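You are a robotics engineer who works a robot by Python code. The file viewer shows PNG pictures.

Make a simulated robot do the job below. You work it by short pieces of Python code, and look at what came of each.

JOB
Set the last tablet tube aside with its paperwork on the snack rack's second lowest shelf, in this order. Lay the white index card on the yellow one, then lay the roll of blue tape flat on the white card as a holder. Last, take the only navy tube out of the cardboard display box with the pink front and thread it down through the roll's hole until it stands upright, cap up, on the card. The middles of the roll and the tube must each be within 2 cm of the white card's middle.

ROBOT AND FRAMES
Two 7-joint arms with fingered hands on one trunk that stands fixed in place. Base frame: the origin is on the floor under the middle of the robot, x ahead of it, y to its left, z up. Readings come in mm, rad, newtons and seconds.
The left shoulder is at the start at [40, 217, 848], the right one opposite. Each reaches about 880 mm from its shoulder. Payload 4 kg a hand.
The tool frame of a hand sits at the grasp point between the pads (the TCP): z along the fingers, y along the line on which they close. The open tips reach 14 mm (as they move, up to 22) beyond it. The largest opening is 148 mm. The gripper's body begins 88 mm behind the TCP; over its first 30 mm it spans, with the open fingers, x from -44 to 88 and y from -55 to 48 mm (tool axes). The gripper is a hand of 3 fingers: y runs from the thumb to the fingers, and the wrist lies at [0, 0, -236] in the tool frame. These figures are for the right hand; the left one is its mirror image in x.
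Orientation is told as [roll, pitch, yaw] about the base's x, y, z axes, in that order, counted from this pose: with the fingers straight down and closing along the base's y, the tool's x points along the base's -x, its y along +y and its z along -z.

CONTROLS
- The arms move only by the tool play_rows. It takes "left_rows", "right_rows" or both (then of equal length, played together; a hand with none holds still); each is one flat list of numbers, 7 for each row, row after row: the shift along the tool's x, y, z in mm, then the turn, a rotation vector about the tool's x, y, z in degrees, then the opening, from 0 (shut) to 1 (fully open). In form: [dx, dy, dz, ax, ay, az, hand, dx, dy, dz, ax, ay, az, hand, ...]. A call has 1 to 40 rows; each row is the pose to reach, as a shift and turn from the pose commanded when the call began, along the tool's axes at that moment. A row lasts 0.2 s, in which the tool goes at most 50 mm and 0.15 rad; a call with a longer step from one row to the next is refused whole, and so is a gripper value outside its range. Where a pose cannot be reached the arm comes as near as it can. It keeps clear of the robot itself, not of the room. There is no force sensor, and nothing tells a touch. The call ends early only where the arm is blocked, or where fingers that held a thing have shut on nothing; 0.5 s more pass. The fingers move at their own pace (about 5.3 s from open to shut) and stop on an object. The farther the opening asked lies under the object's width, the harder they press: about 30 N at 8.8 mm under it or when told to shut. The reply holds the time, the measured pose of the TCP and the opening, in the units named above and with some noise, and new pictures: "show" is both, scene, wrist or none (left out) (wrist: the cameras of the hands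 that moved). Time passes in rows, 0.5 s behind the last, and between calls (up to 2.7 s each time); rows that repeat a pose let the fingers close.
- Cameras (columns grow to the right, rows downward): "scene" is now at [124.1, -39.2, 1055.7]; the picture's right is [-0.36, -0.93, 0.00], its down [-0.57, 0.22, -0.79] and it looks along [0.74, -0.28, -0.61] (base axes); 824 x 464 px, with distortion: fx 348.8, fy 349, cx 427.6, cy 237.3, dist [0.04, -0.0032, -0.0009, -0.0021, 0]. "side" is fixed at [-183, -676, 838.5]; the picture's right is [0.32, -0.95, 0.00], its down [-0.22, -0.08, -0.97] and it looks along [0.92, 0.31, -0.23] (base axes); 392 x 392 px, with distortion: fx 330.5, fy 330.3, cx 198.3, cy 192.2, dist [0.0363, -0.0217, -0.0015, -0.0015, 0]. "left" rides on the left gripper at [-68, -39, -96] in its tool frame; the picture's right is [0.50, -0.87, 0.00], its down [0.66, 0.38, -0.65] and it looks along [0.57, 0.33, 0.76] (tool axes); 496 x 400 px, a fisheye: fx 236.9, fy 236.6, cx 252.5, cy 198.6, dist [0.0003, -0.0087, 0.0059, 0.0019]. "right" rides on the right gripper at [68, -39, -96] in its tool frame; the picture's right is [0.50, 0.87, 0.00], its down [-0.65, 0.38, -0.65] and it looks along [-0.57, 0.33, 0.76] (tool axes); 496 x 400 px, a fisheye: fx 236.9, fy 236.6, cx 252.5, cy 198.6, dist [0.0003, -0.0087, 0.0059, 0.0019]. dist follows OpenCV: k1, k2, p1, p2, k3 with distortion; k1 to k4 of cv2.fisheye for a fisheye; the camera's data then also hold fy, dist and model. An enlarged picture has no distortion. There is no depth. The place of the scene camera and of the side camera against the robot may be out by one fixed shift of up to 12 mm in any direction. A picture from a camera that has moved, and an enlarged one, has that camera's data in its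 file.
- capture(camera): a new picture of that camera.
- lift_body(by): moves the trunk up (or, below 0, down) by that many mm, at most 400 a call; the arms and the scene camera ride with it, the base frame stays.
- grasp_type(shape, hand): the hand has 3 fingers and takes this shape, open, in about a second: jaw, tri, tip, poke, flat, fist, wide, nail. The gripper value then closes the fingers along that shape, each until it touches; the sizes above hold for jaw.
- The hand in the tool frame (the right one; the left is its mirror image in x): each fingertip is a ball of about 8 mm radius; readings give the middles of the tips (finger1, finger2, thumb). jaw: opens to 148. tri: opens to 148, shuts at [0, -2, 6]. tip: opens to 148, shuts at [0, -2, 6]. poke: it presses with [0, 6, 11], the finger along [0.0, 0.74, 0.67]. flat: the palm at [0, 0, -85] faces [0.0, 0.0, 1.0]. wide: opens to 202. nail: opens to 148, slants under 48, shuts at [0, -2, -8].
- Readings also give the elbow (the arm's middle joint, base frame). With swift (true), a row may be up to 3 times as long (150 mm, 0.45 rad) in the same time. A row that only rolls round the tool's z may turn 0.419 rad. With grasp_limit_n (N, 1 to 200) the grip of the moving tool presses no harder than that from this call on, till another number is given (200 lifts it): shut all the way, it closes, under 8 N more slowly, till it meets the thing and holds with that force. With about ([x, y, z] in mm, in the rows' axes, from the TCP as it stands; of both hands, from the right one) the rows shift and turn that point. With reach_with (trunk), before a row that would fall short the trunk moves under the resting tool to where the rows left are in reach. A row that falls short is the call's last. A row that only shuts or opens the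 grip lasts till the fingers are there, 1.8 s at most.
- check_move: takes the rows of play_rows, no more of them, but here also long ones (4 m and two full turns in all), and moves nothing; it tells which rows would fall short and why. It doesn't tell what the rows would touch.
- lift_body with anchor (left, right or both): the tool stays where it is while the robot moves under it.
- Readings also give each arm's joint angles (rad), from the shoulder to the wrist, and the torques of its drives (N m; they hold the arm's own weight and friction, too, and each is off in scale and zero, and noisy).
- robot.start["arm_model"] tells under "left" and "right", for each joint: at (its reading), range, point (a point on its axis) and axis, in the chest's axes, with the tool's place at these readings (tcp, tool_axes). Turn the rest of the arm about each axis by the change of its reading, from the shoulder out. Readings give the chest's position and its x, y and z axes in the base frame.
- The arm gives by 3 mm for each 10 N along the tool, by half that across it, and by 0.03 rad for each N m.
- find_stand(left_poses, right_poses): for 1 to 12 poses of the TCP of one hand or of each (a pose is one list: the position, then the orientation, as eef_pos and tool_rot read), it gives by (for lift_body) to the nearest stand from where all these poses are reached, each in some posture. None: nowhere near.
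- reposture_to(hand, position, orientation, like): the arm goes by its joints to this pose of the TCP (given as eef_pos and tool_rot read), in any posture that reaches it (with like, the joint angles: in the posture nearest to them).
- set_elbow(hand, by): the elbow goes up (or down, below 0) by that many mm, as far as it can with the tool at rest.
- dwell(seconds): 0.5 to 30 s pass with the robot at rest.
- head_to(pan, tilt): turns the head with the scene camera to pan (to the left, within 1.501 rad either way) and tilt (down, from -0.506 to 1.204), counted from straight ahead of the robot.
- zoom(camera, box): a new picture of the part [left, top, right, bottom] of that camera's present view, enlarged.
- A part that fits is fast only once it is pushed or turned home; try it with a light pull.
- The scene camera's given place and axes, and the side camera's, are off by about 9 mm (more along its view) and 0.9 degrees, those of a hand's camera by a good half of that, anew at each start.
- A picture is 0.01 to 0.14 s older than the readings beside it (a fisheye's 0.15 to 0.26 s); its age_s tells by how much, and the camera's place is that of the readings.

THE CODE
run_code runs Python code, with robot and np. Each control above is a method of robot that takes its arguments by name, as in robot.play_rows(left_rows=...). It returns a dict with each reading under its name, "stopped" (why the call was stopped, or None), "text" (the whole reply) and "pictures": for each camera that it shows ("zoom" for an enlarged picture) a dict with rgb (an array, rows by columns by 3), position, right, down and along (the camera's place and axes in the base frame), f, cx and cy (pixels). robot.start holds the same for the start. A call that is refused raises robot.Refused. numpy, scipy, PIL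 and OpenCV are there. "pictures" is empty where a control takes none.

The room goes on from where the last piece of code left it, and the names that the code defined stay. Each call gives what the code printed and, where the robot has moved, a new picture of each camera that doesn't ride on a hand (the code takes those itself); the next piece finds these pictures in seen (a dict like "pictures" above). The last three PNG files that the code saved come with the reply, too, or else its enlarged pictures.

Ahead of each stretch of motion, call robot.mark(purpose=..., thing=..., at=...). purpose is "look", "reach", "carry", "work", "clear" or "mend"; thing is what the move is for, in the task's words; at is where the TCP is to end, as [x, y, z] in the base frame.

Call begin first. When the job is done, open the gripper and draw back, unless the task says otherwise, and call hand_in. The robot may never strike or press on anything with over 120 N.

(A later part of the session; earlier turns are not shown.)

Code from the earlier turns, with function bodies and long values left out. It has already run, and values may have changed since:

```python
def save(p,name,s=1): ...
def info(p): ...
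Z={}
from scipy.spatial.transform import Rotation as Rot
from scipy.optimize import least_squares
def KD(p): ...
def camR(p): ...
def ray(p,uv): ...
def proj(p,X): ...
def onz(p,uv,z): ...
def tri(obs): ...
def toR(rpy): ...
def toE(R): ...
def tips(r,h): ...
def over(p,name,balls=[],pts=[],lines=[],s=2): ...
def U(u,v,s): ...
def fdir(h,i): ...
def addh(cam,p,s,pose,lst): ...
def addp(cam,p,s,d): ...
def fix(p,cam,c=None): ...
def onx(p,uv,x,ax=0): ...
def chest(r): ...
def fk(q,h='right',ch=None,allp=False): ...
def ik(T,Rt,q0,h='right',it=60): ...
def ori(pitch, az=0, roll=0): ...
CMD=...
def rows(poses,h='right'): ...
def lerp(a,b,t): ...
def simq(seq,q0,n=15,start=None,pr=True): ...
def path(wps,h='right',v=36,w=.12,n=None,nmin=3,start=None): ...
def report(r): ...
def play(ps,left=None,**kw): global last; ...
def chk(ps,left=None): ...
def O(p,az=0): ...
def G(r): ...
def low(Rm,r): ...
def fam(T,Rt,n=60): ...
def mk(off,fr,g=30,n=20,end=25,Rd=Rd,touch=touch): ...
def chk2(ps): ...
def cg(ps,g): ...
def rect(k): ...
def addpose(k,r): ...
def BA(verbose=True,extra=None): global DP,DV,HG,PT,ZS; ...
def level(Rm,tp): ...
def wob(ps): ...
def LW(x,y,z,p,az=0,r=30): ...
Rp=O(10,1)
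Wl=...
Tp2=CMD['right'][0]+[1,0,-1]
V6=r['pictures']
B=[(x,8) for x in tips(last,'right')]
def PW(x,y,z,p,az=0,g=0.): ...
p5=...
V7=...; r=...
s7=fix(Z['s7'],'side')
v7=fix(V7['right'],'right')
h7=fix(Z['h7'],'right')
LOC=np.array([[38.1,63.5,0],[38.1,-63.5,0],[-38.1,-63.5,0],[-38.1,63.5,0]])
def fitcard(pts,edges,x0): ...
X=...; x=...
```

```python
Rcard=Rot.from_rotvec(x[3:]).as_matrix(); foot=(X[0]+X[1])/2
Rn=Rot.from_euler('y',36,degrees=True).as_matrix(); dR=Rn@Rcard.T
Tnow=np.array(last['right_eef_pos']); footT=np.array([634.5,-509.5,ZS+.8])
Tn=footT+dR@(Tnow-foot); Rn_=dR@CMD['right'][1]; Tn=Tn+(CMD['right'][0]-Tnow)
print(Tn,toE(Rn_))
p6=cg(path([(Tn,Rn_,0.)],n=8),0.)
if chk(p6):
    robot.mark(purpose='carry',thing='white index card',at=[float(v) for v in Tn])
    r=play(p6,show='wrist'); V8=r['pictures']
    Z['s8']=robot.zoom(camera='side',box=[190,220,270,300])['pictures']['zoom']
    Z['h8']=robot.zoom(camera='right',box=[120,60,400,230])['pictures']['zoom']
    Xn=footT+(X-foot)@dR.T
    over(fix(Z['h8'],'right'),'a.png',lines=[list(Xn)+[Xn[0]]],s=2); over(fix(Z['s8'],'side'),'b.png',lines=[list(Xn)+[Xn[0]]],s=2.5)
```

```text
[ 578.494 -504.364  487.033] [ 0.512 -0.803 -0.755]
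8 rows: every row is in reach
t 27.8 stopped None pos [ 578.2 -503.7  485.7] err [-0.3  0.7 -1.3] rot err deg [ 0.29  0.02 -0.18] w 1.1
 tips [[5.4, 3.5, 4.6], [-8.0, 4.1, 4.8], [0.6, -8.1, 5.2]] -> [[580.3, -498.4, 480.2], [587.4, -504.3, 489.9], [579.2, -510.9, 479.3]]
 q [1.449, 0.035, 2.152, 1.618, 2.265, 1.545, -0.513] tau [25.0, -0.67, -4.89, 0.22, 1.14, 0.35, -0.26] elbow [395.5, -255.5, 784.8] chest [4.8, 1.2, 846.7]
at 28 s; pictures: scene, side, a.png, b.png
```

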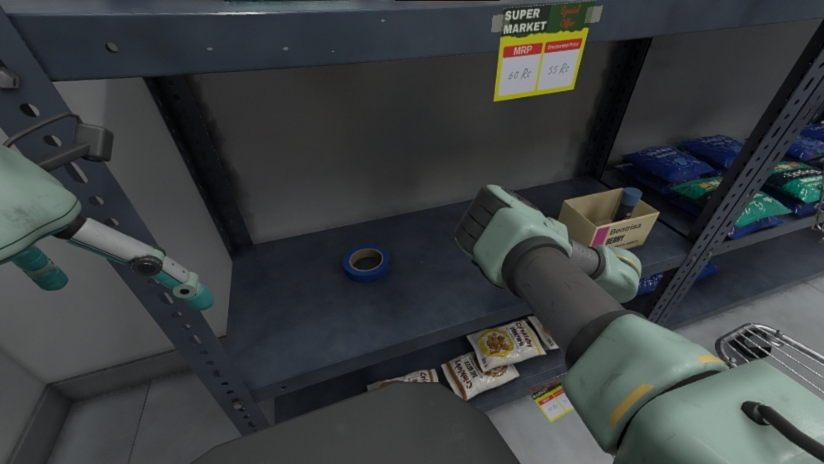

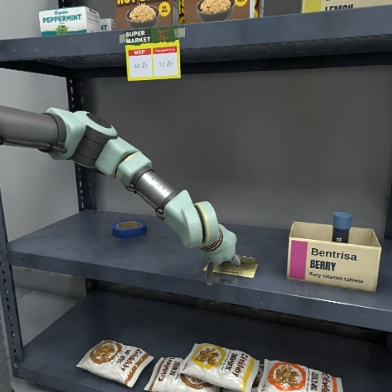

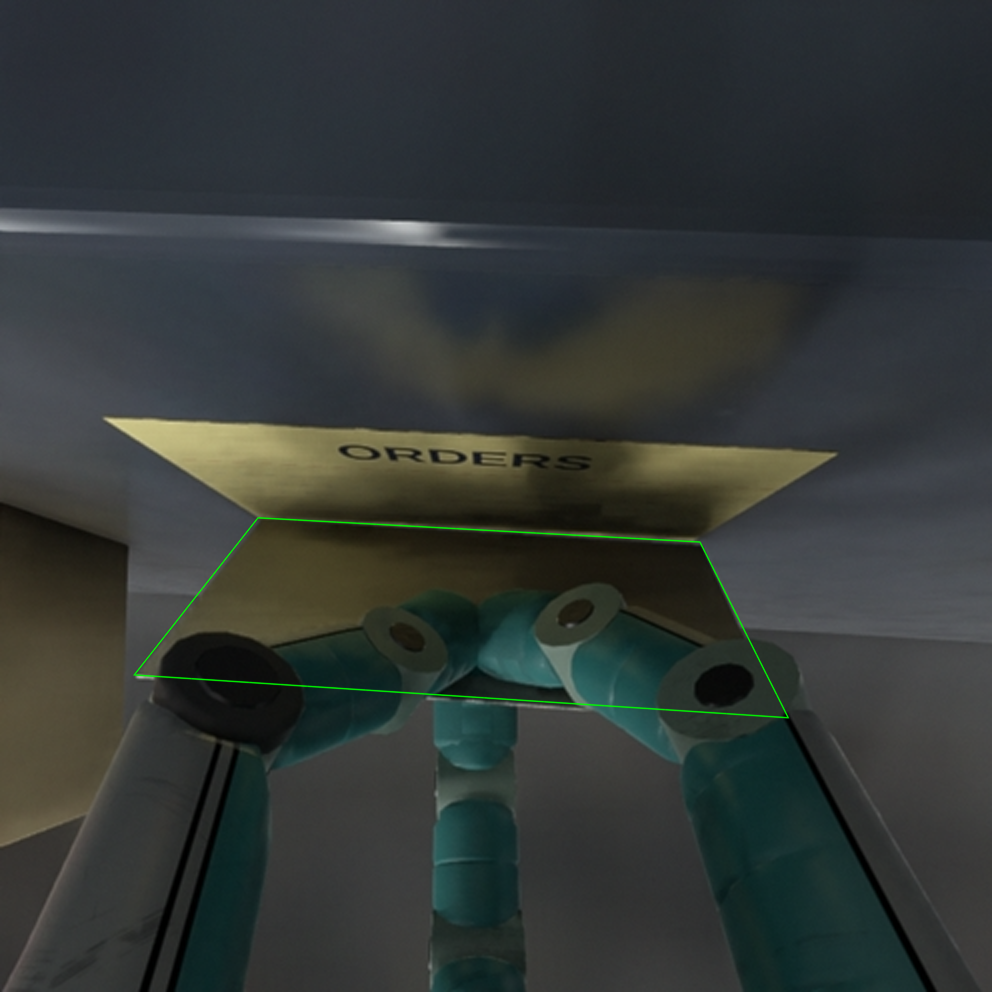

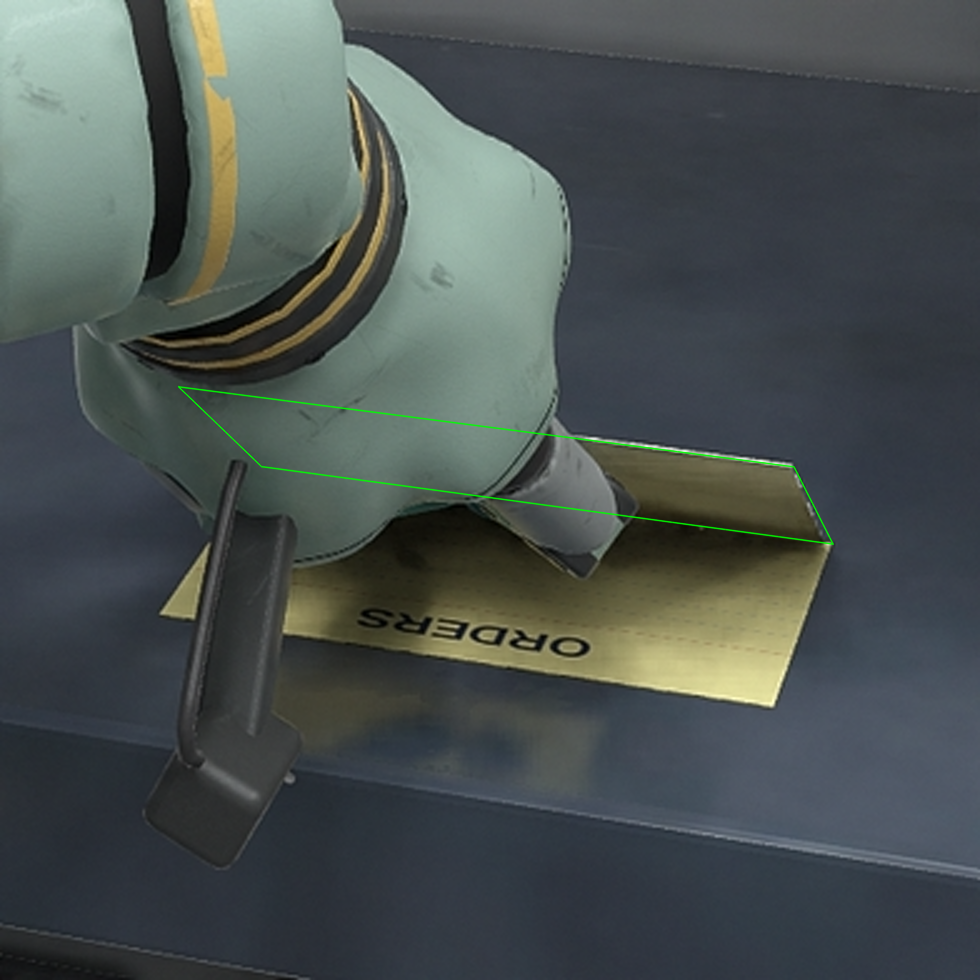

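```python
T0,Rr,_=CMD['right']; g2=G(34)
d=[(-1,1.6),(-2.6,3.2),(-4.4,4.6),(-6.4,5.8),(-8.6,6.6),(-11,7),(-14,7),(-18,6.5),(-24,6.5),(-30,8),(-33,10)]
pp=[(T0,Rr,.085)]+[(T0+[a,0,b],Rr,g2) for a,b in d]
robot.mark(purpose='clear',thing='white index card',at=[float(v) for v in pp[-1][0]])
r=play(pp,show='wrist'); V9=r['pictures']
Z['s9']=robot.zoom(camera='side',box=[190,220,270,300])['pictures']['zoom']
Z['h9']=robot.zoom(camera='right',box=[120,60,400,230])['pictures']['zoom']
save(Z['h9'],'a.png',2); save(Z['s9'],'b.png',2.5)
```

```text
t 31.0 stopped None pos [ 546.7 -504.7  496.5] err [ 1.2 -0.3 -0.5] rot err deg [ 0.29  0.02 -0.18] w 51.6
 tips [[29.2, 16.7, 5.8], [-28.6, 17.6, 6.0], [-0.2, -33.9, 6.0]] -> [[542.3, -476.5, 477.8], [571.9, -503.5, 519.4], [539.9, -534.8, 481.3]]
 q [1.45, 0.03, 2.133, 1.744, 2.208, 1.698, -0.607] tau [24.84, -1.38, -5.14, 1.25, 0.96, 0.42, -0.44] elbow [403.4, -253.9, 786.1] chest [4.7, 1.2, 846.7]
at 31 s; pictures: scene, side, a.png, b.png
```

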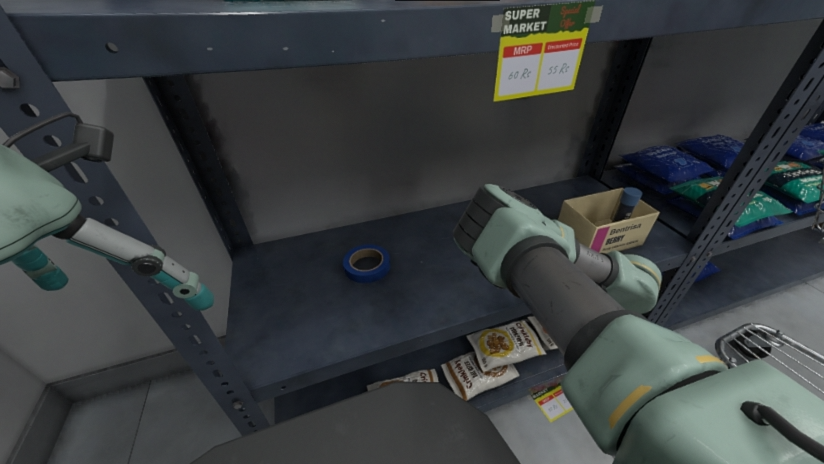

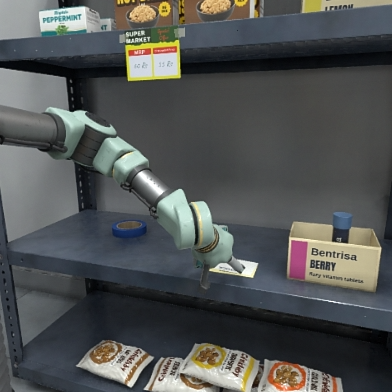

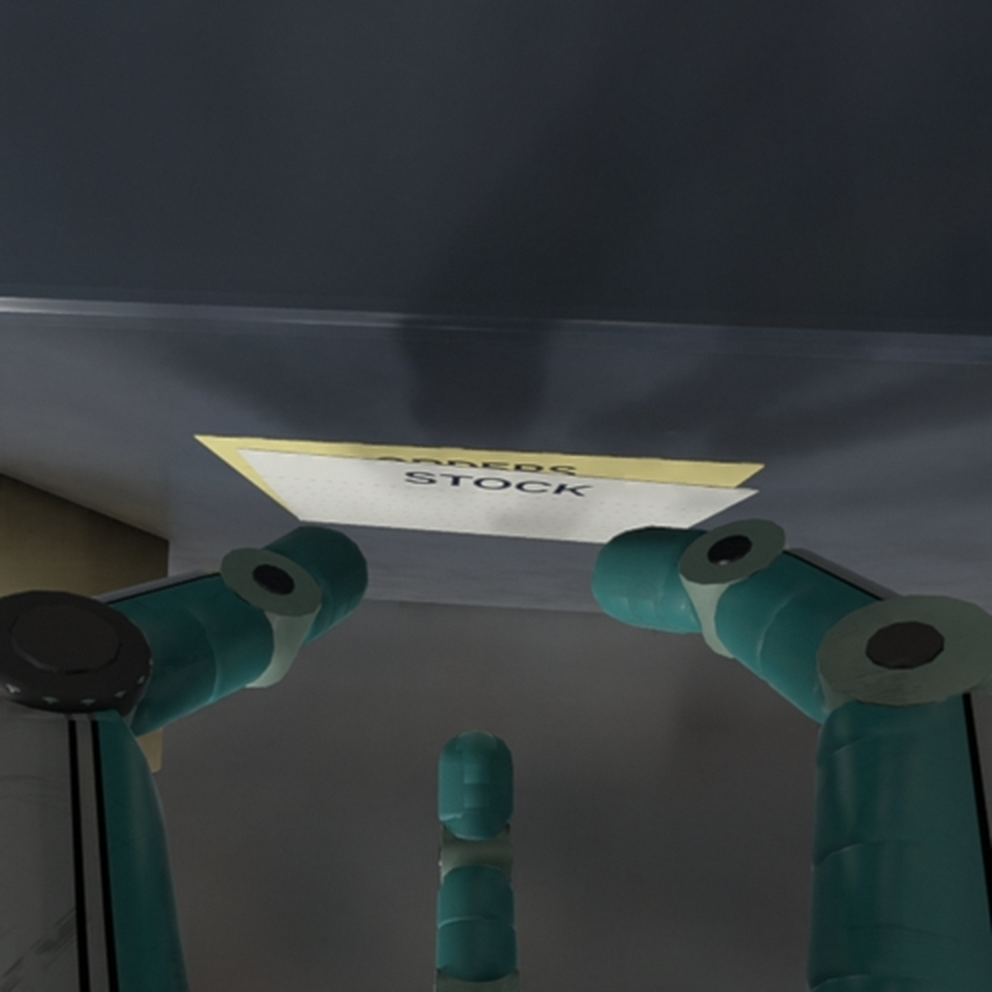

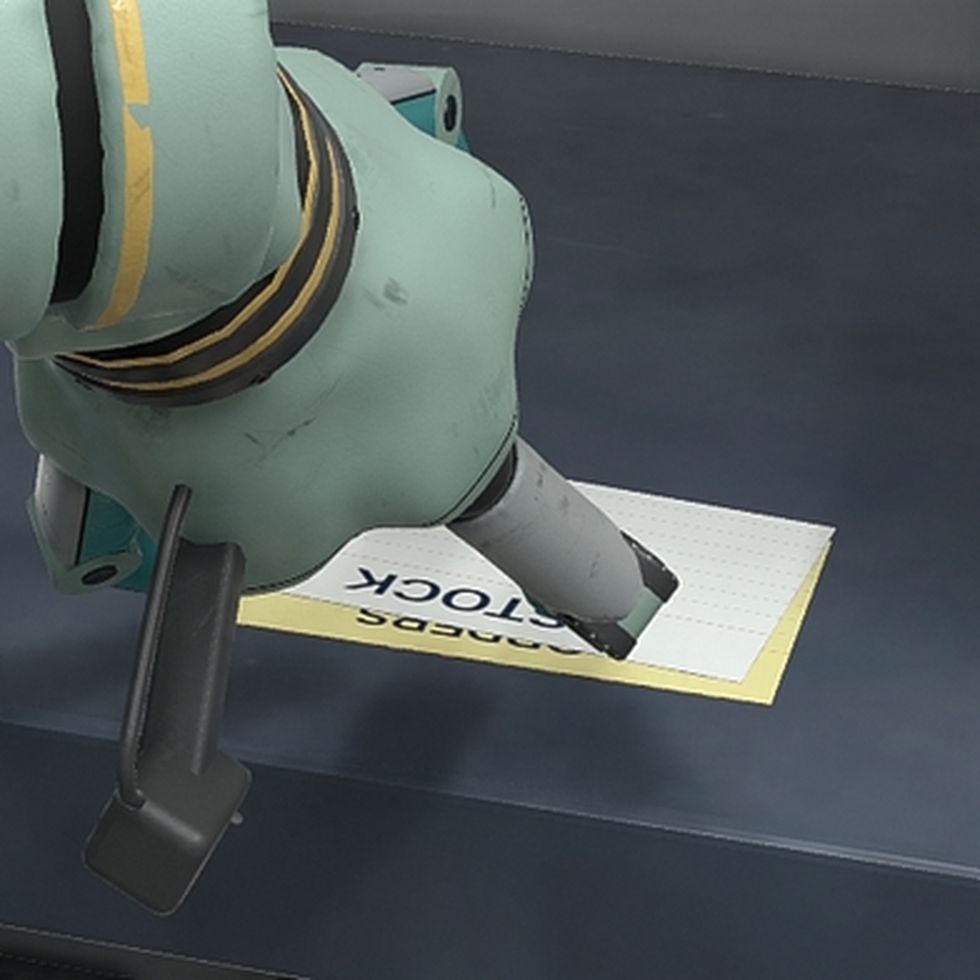

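```python
s9=fix(Z['s9'],'side'); h9=fix(Z['h9'],'right')
A=onz(s9,[U(836,528,2.5),U(740,683,2.5)],ZS+.3); print(A, onz(s9,U(773,704,2.5),ZS))
e=(A[0]-A[1])/np.linalg.norm(A[0]-A[1]); WB=A.mean(0)+63.5*np.array([-e[1],e[0],0]); print('white centre',WB,np.degrees(np.arctan2(e[1],e[0])))
def circ(c,r,z,n=25): t=np.linspace(0,2*np.pi,n); return np.c_[c[0]+r*np.cos(t),c[1]+r*np.sin(t),np.full(n,z)]
Z['c9']=robot.zoom(camera='scene',box=[310,230,430,298])['pictures']['zoom']
Z['s10']=robot.zoom(camera='side',box=[97,197,162,262])['pictures']['zoom']
TC=PT['tape'].copy()
def tapel(c): return [circ(c,55.5,ZS+24),circ(c,38,ZS+24),circ(c,55.5,ZS)]
over(fix(Z['c9'],'scene'),'a.png',lines=tapel(TC),s=1.5); over(fix(Z['s10'],'side'),'b.png',lines=tapel(TC),s=2.5);
```

```text
[[ 643.35  -572.43   447.75 ]
 [ 567.427 -564.773  447.75 ]] [ 561.381 -572.343  447.45 ]
white centre [ 611.761 -505.422  447.75 ] -5.75898448872236
at 31 s; pictures: a.png, b.png
```

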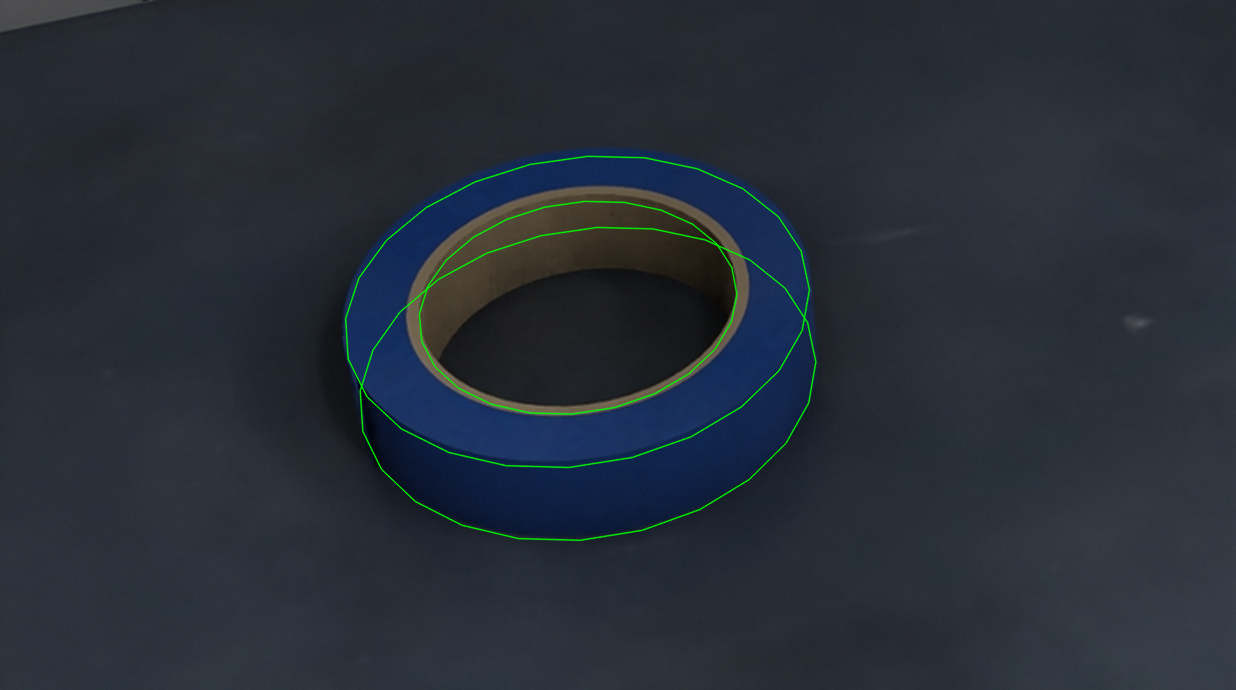

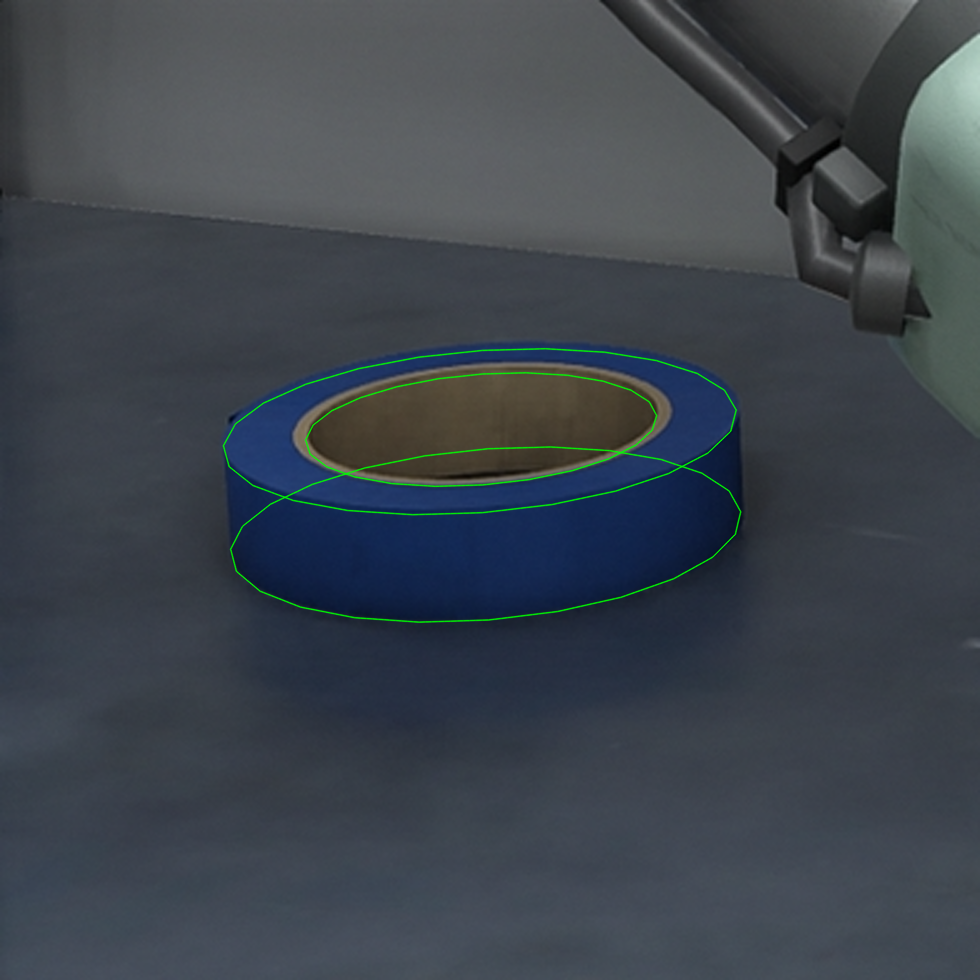

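```python
TC=np.array([748,-127.8,ZS]); 
def tapel(c,z=None):
    z=ZS if z is None else z
    return [circ(c,55.8,z+25.4),circ(c,38,z+25.4),circ(c,55.8,z)]
def tapepose(c,p,az,h=14.8):
    Rm=O(p,az); u=np.array([np.cos(np.radians(az)),np.sin(np.radians(az)),0])
    return np.r_[c[:2],ZS+h]-50.3*u-6*Rm[:,2],Rm
for p,az in ((78,7),(75,7),(72,7),(78,18),(75,18)):
    Tg,Rg=tapepose(TC,p,az)
    p7=cg(path([([585,-440,540],O(50,0),g2),(Tg+[-22,-40,62],O(p-4,az),g2),(Tg+[-2,0,32],Rg,g2),(Tg,Rg,g2)],v=30,w=.08),g2)
    print(p,az,Tg); chk(wob(p7)); chk(p7); simq([p7[-1]],simq(p7,last['right_joint angles'],n=1,pr=False),n=1)
```

```text
78 7 [ 696.837 -134.082  468.119]
21 rows: every row is in reach
21 rows: every row is in reach
[ 697. -134.  468.] [ 1.51 -0.34  2.27  0.63  0.77  1.08  1.46] 0.0 elbow [ 391. -119.  805.] wrist [ 648. -140.  699.]
75 7 [ 696.534 -134.119  468.045]
21 rows: every row is in reach
21 rows: every row is in reach
[ 697. -134.  468.] [ 1.56 -0.37  2.35  0.77  0.84  0.94  1.41] 0.0 elbow [ 388. -107.  820.] wrist [ 636. -141.  696.]
72 7 [ 696.235 -134.156  467.956]
21 rows: every row is in reach
21 rows: every row is in reach
[ 696. -134.  468.] [ 1.6  -0.38  2.45  0.88  0.89  0.8   1.36] 0.0 elbow [ 387. -101.  834.] wrist [ 624. -143.  692.]
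78 18 [ 698.975 -143.729  468.119]
21 rows: every row is in reach
21 rows: every row is in reach
[ 699. -144.  468.] [ 1.47 -0.32  2.11  0.6   0.94  1.17  1.18] 0.0 elbow [ 392. -128.  794.] wrist [ 652. -159.  699.]
75 18 [ 698.685 -143.823  468.045]
21 rows: every row is in reach
21 rows: every row is in reach
[ 699. -144.  468.] [ 1.51 -0.35  2.21  0.74  1.    1.05  1.1 ] 0.0 elbow [ 390. -115.  809.] wrist [ 641. -163.  696.]
at 31 s; pictures: scene, side
```

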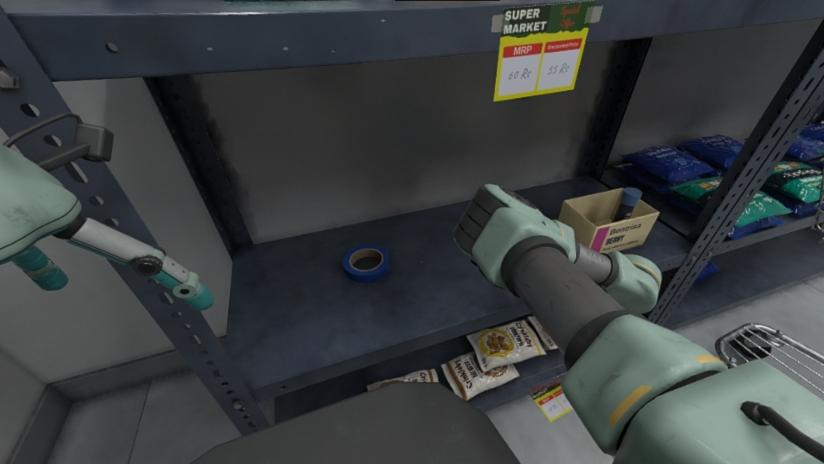

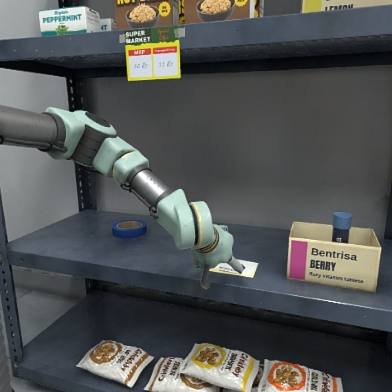

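```python
Tg,Rg=tapepose(TC,76,8)
p7=cg(path([([580,-445,540],O(49,0),g2),(Tg+[-24,-45,66],O(72,7),g2),(Tg+[-2,0,38],Rg,g2)],v=30,w=.08,n=21),g2)
if chk(wob(p7)) and chk(p7):
    robot.mark(purpose='reach',thing='roll of blue tape',at=[float(v) for v in Tg])
    r=play(p7,show='wrist'); V10=r['pictures']
    Z['c10']=robot.zoom(camera='scene',box=[480,232,590,298])['pictures']['zoom']
    Z['s11']=robot.zoom(camera='side',box=[190,225,270,305])['pictures']['zoom']
    Bg=[(Tg+Rg@t,8) for t in np.array(last['right_fingertips'])]
    over(fix(V10['right'],'right'),'a.png',Bg,lines=tapel(TC),s=2); save(Z['c10'],'b.png',1.5); save(Z['s11'],'c.png',2.5)
```

```text
21 rows: every row is in reach
21 rows: every row is in reach
t 35.7 stopped None pos [ 695.7 -136.6  505.1] err [ 0.9 -1.6 -1. ] rot err deg [ 0.02  0.06 -0.22] w 51.6
 tips [[29.2, 16.7, 5.8], [-28.6, 17.6, 6.0], [-0.2, -33.9, 6.0]] -> [[676.9, -109.8, 495.4], [729.3, -131.1, 507.4], [685.0, -167.8, 495.2]]
 q [1.644, -0.401, 2.325, 0.867, 0.864, 1.016, 1.312] tau [30.52, -2.16, -3.67, -2.38, 0.35, -0.11, -0.36] elbow [384.4, -93.5, 852.8] chest [4.4, 1.3, 846.5]
at 36 s; pictures: scene, side, a.png, b.png, c.png
```

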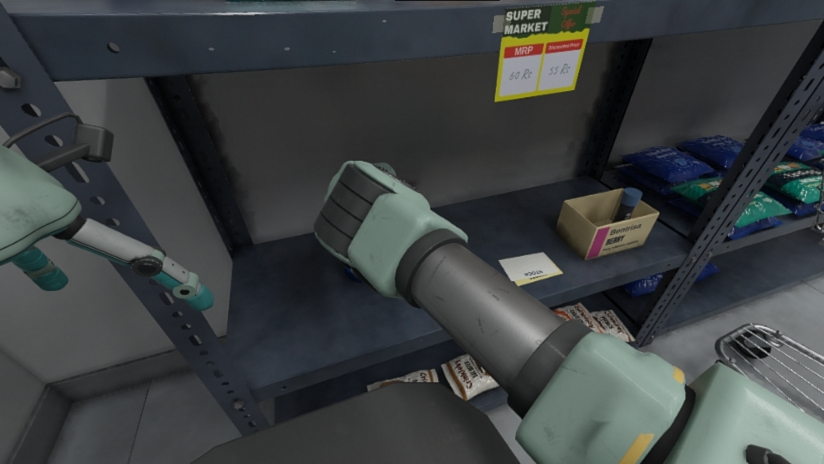

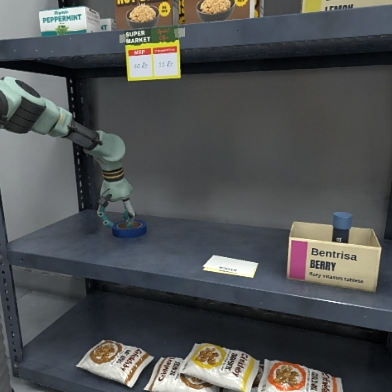

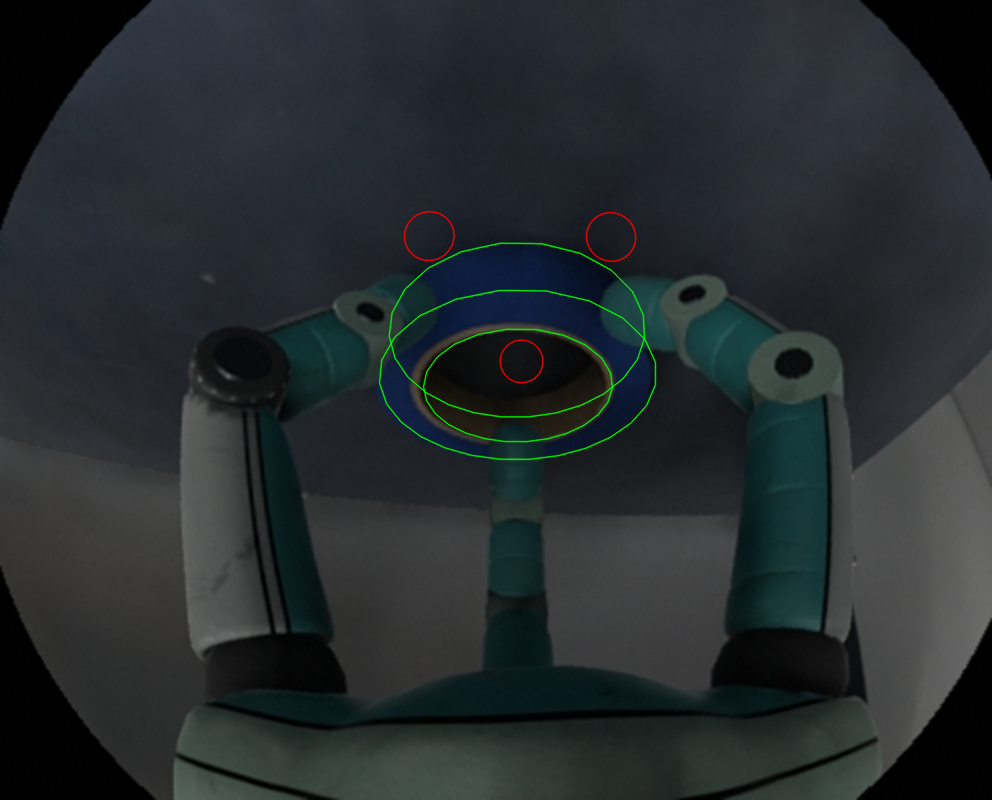

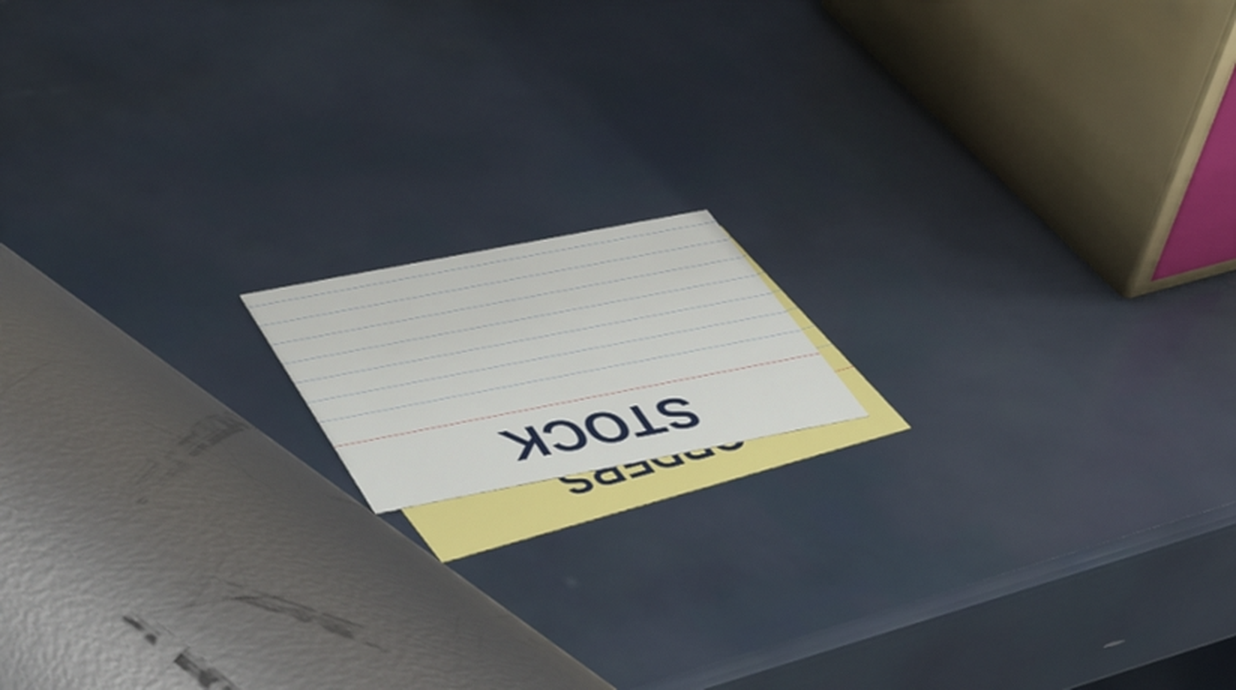

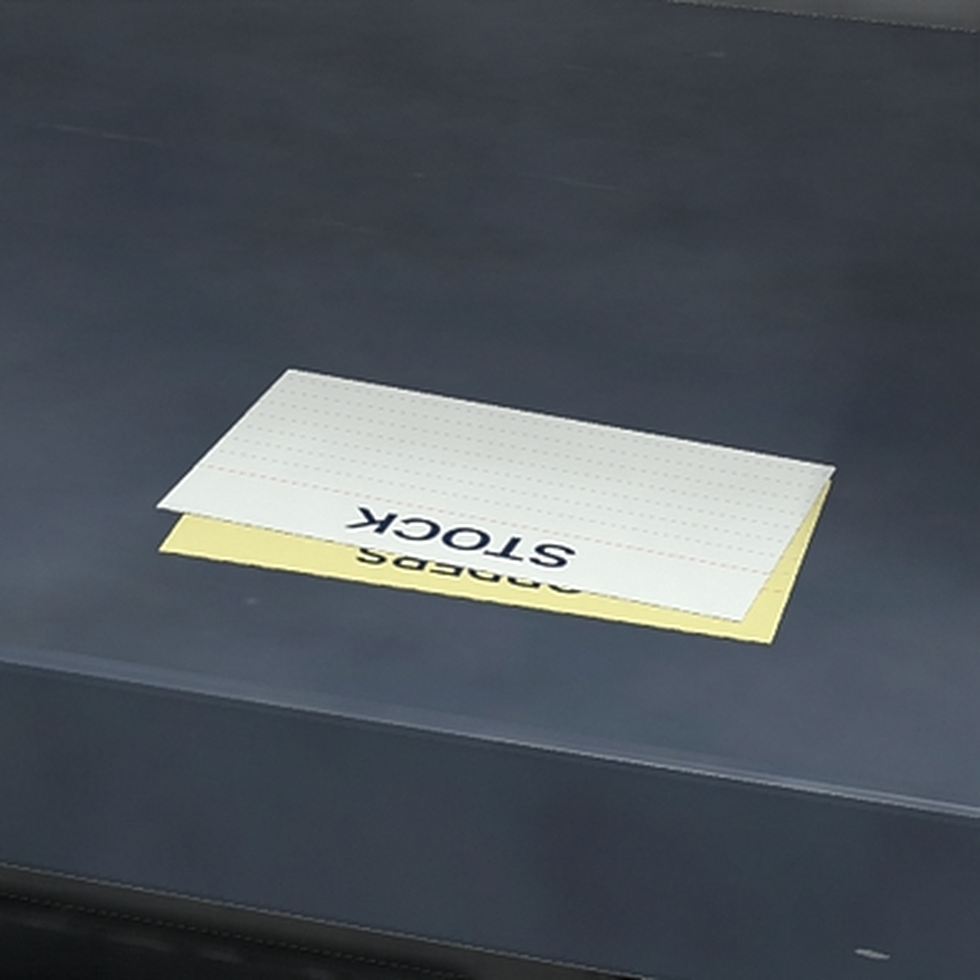

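```python
c10=fix(Z['c10'],'scene'); s11=fix(Z['s11'],'side')
W1=onz(c10,[U(240,294,1.5),U(707,209,1.5),U(869,416,1.5),U(375,514,1.5)],ZS+.4); W2=onz(s11,[U(289,369,2.5),U(835,467,2.5),U(740,622,2.5),U(155,507,2.5)],ZS+.4)
print(W1.mean(0),W2.mean(0)); WB=(W1.mean(0)+W2.mean(0))/2
CMD['right'][0]=CMD['right'][0]+[.3,-.6,-.9]
Tg2=Tg+[0,-.8,0]
p8=cg(path([(Tg2,Rg,g2)],n=7),g2)+[(Tg2,Rg,0.),(Tg2,Rg,0.)]
if chk(p8):
    r=play(p8,show='wrist',grasp_limit_n=15); V11=r['pictures']
    Z['s12']=robot.zoom(camera='side',box=[90,190,162,262])['pictures']['zoom']
    over(fix(V11['right'],'right'),'a.png',lines=tapel(TC),s=2); over(fix(Z['s12'],'side'),'b.png',lines=tapel(TC),s=2.5)
```

```text
[ 612.709 -505.895  447.85 ] [ 611.531 -505.512  447.85 ]
9 rows: every row is in reach
t 39.9 stopped None pos [ 697.1 -134.3  467.6] err [ 0.3  1.5 -0.5] rot err deg [ 0.04  0.11 -0.22] w 18.5
 tips [[8.6, 0.6, 1.5], [-15.7, 11.1, 4.6], [0.4, -10.8, 2.5]] -> [[689.9, -130.4, 464.4], [716.4, -129.9, 467.7], [693.4, -144.0, 463.8]]
 q [1.55, -0.374, 2.295, 0.766, 0.873, 0.99, 1.365] tau [31.29, -1.98, -3.19, -3.17, 0.24, -0.13, -0.31] elbow [388.3, -103.5, 820.1] chest [4.5, 1.2, 846.5]
at 40 s; pictures: scene, side, a.png, b.png
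```

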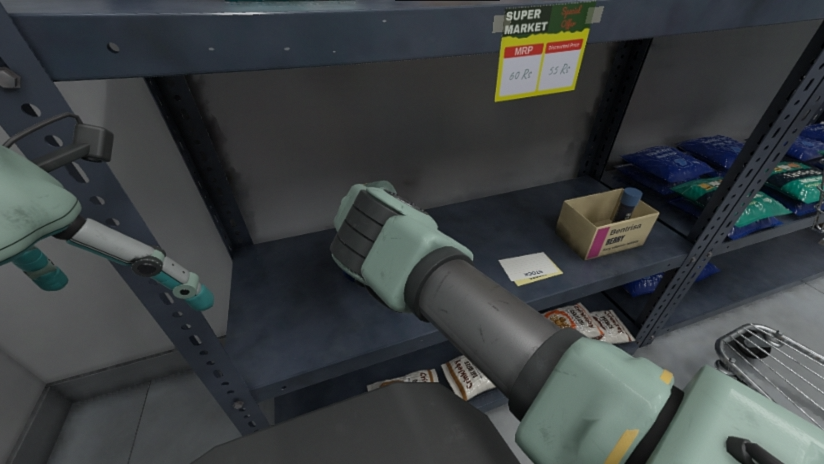

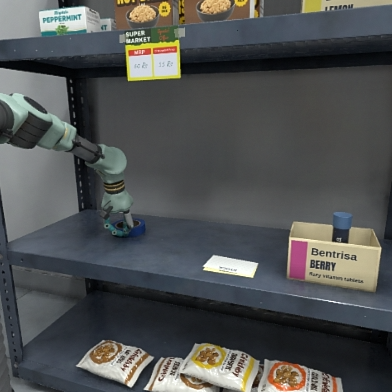

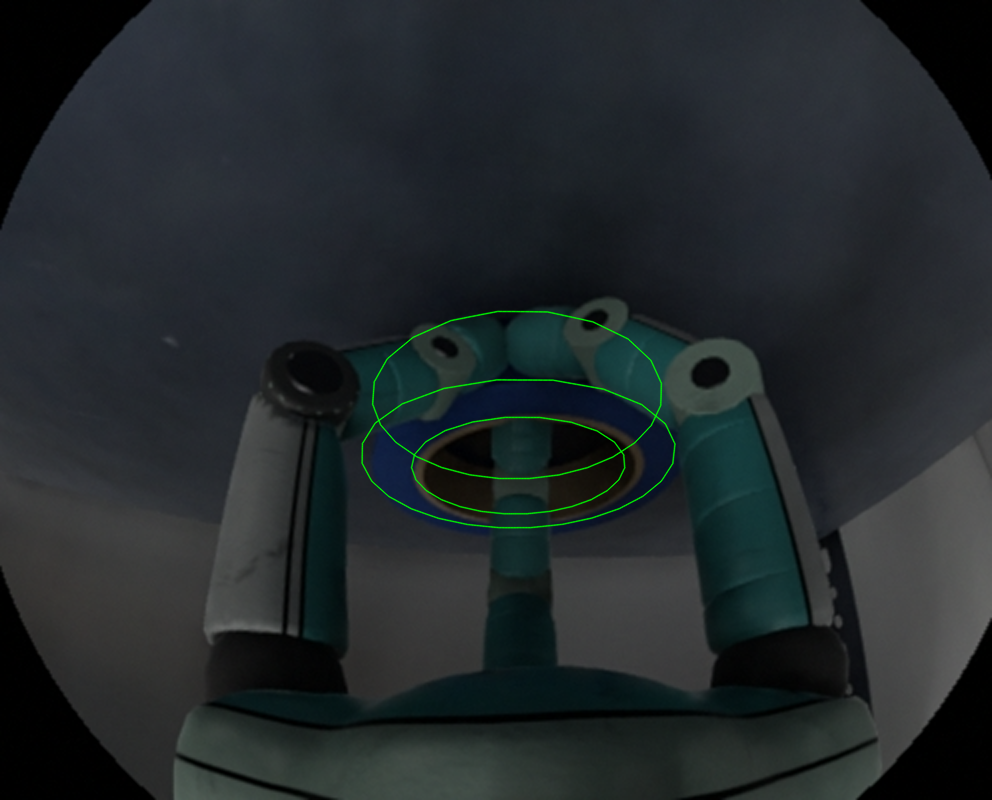

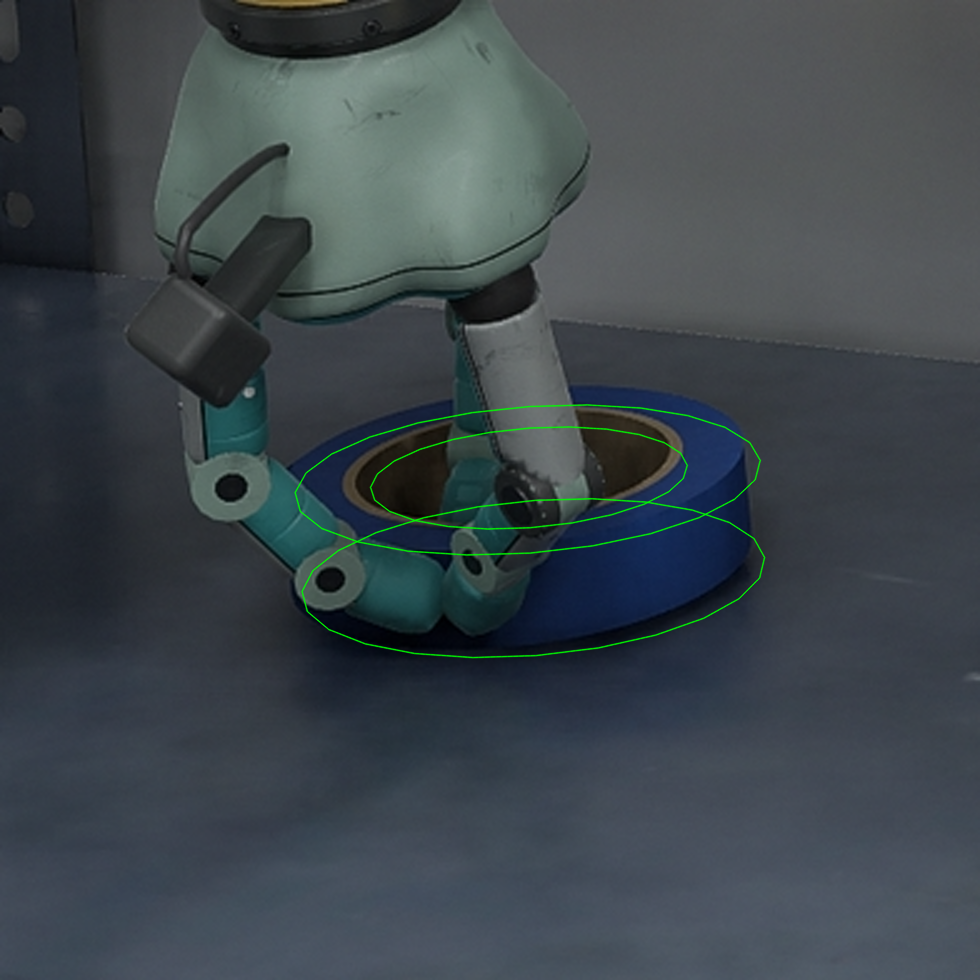

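```python
Tpl,Rpl=tapepose(WB,76,-8)
T0=CMD['right'][0]
p9=cg(path([(T0+[-3,-4,22],Rg,0),(T0*.55+Tpl*.45+[0,0,50],O(76,0),0),(Tpl+[3,22,36],O(76,-7),0),(Tpl+[0,0,22],Rpl,0)],v=26,w=.08,n=22),0.)
if chk(wob(p9)) and chk(p9):
    robot.mark(purpose='carry',thing='roll of blue tape',at=[float(v) for v in Tpl])
    r=play(p9,show='wrist'); V12=r['pictures']
    Z['s13']=robot.zoom(camera='side',box=[190,215,270,295])['pictures']['zoom']
    Z['h13']=robot.zoom(camera='right',box=[150,90,370,280])['pictures']['zoom']
    over(fix(Z['h13'],'right'),'a.png',lines=[list(W2)+[W2[0]]],s=2); save(Z['s13'],'b.png',2.5)
```

```text
22 rows: every row is in reach
22 rows: every row is in reach
t 44.9 stopped None pos [ 561.9 -498.9  490.5] err [ 1.  -0.4  0.4] rot err deg [0.23 0.11 0.16] w 17.8
 tips [[8.2, 4.1, 2.6], [-18.4, 10.2, 4.7], [0.4, -10.8, 2.5]] -> [[558.7, -490.7, 486.8], [583.2, -502.2, 491.0], [555.7, -507.3, 486.7]]
 q [1.665, 0.086, 2.187, 1.297, 1.267, 1.079, 0.511] tau [28.74, -3.03, -4.73, -1.57, 0.66, -0.11, -0.38] elbow [401.8, -271.7, 865.3] chest [3.3, -0.3, 846.0]
at 45 s; pictures: scene, side, a.png, b.png
```

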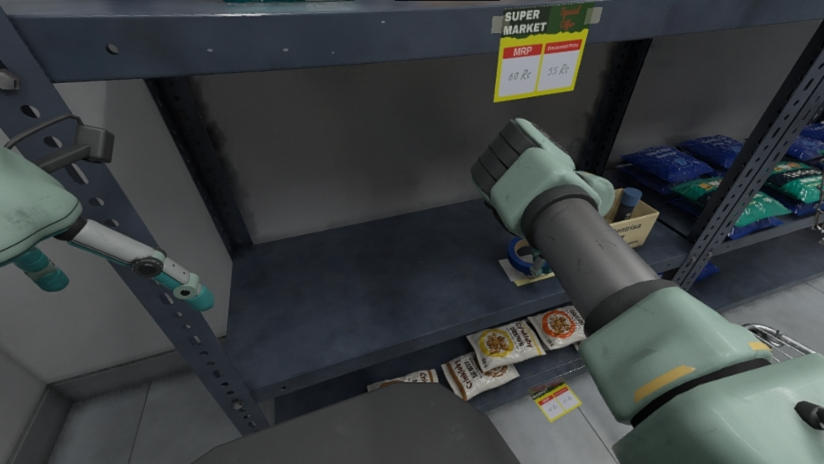

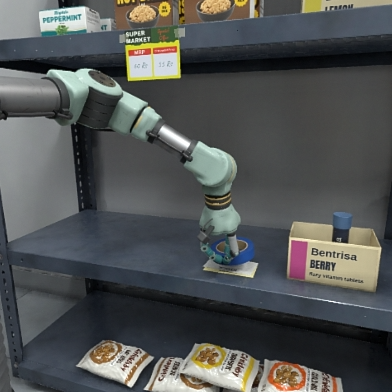

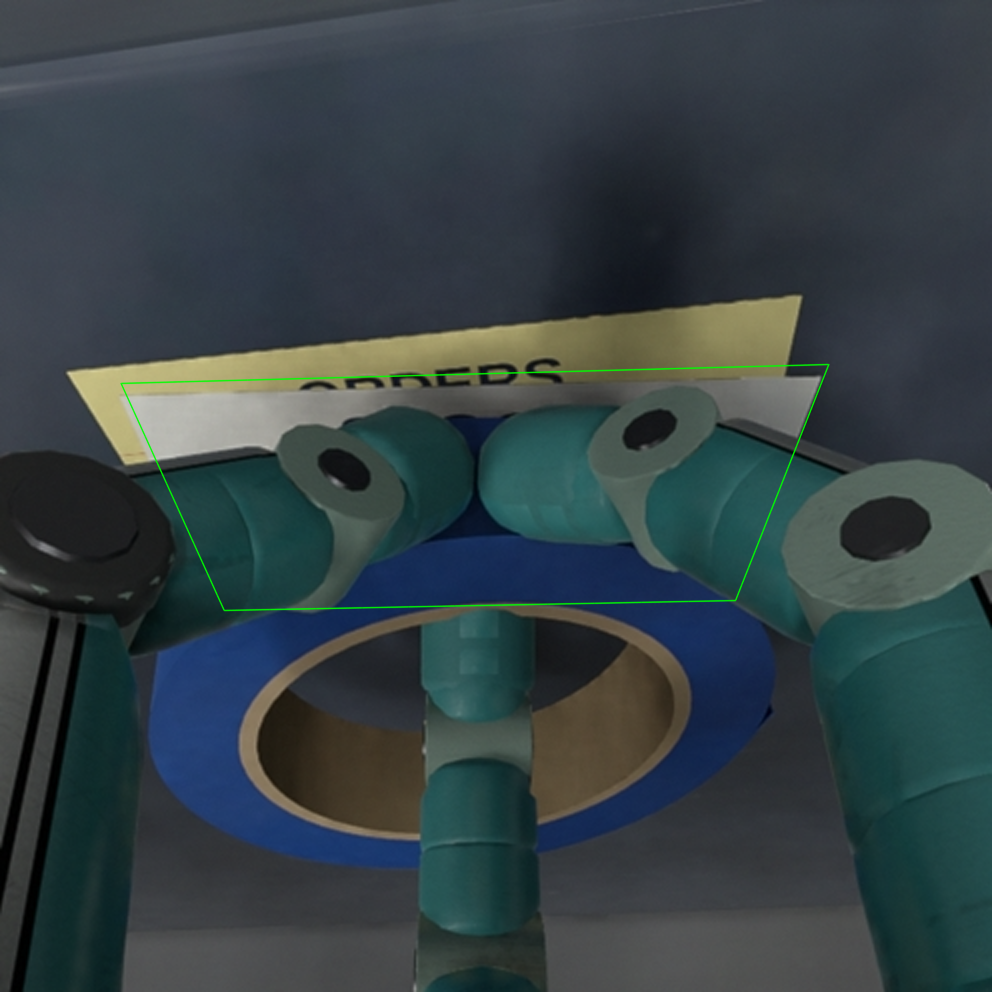

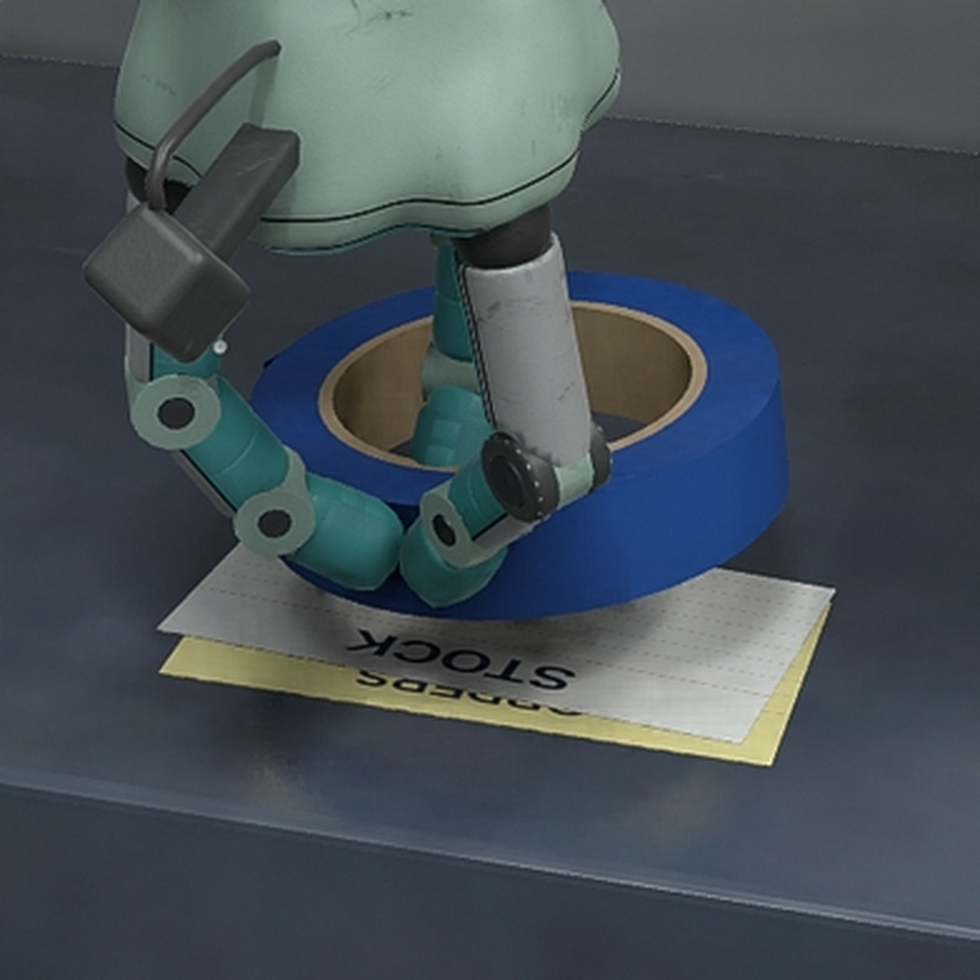

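```python
s13=fix(Z['s13'],'side'); h13=fix(Z['h13'],'right')
ob=[(s13,U(u,v,2.5),0) for u,v in [(319,403),(345,355),(400,323),(590,301),(660,319),(707,372),(680,416),(620,450),(400,464),(345,444)]]
ob+=[(h13,U(u,v,2),0) for u,v in [(239,740),(275,672),(370,619),(490,602),(620,622),(691,700),(655,766),(560,821),(400,839),(285,809)]]
ob+=[(s13,U(u,v,2.5),1) for u,v in [(600,271),(700,291),(770,340),(400,294),(300,340)]]
ob+=[(h13,U(u,v,2),1) for u,v in [(149,725),(200,815),(380,868),(620,822),(740,745),(490,535)]]
def f(x):
    n=np.array([x[3],x[4],1]);n/=np.linalg.norm(n); r=[]
    for p,uv,k in ob:
        d=ray(p,uv); P=p['position']+d*((x[:3]-p['position'])@n)/(d@n); r.append(np.linalg.norm(P-x[:3])-(x[5] if k==0 else 55.8))
    return r
s=least_squares(f,[610,-505,505,0,0,41]); print(s.x,np.round(s.fun,1))
nt=np.array([s.x[3],s.x[4],1]);nt/=np.linalg.norm(nt); ct=s.x[:3]-25.4*nt; print('bottom centre',ct,'tilt',np.degrees(np.arccos(nt[2])))
ax=np.cross(nt,[0,0,1]); dR=Rot.from_rotvec(ax/np.linalg.norm(ax)*np.arccos(nt[2])).as_matrix()
Tn=np.r_[WB[:2],ZS+.8]+dR@(CMD['right'][0]-ct); Rn_=dR@CMD['right'][1]; print(Tn,Rn_[:,2],'tips',Tn+np.array(last['right_fingertips'])@Rn_.T)
p10=cg(path([(Tn+[0,0,8],Rn_,0),(Tn,Rn_,0)],v=8,w=.06,n=10),0.); chk(wob(p10)); simq([p10[-1]],last['right_joint angles'])
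```

```text
[ 614.205 -507.419  499.61    -0.077    0.118   41.36 ] [ 0.2  0.2  0.4 -1.8 -2.2 -0.9  0.3  1.6  1.   1.1 -0.3 -0.4 -0.3 -1.6 -1.8 -0.7  0.4  2.8  1.3  0.7 -0.9 -1.6 -1.2 -0.7 -0.4  0.1  0.6  2.1 -1.1
 -0.4 -1.2]
bottom centre [ 616.129 -510.381  474.457] tilt 7.992551881351886
[ 558.258 -495.971  469.284] [ 0.165  0.081 -0.983] tips [[ 554.853 -487.433  466.768]
 [ 579.508 -499.277  467.803]
 [ 551.753 -503.869  464.999]]
10 rows: every row is in reach
[ 558. -496.  469.] [1.59 0.17 2.19 1.09 1.11 1.24 0.64] 0.0 elbow [ 396. -303.  835.] wrist [ 519. -515.  701.]
at 45 s; pictures: scene, side
```

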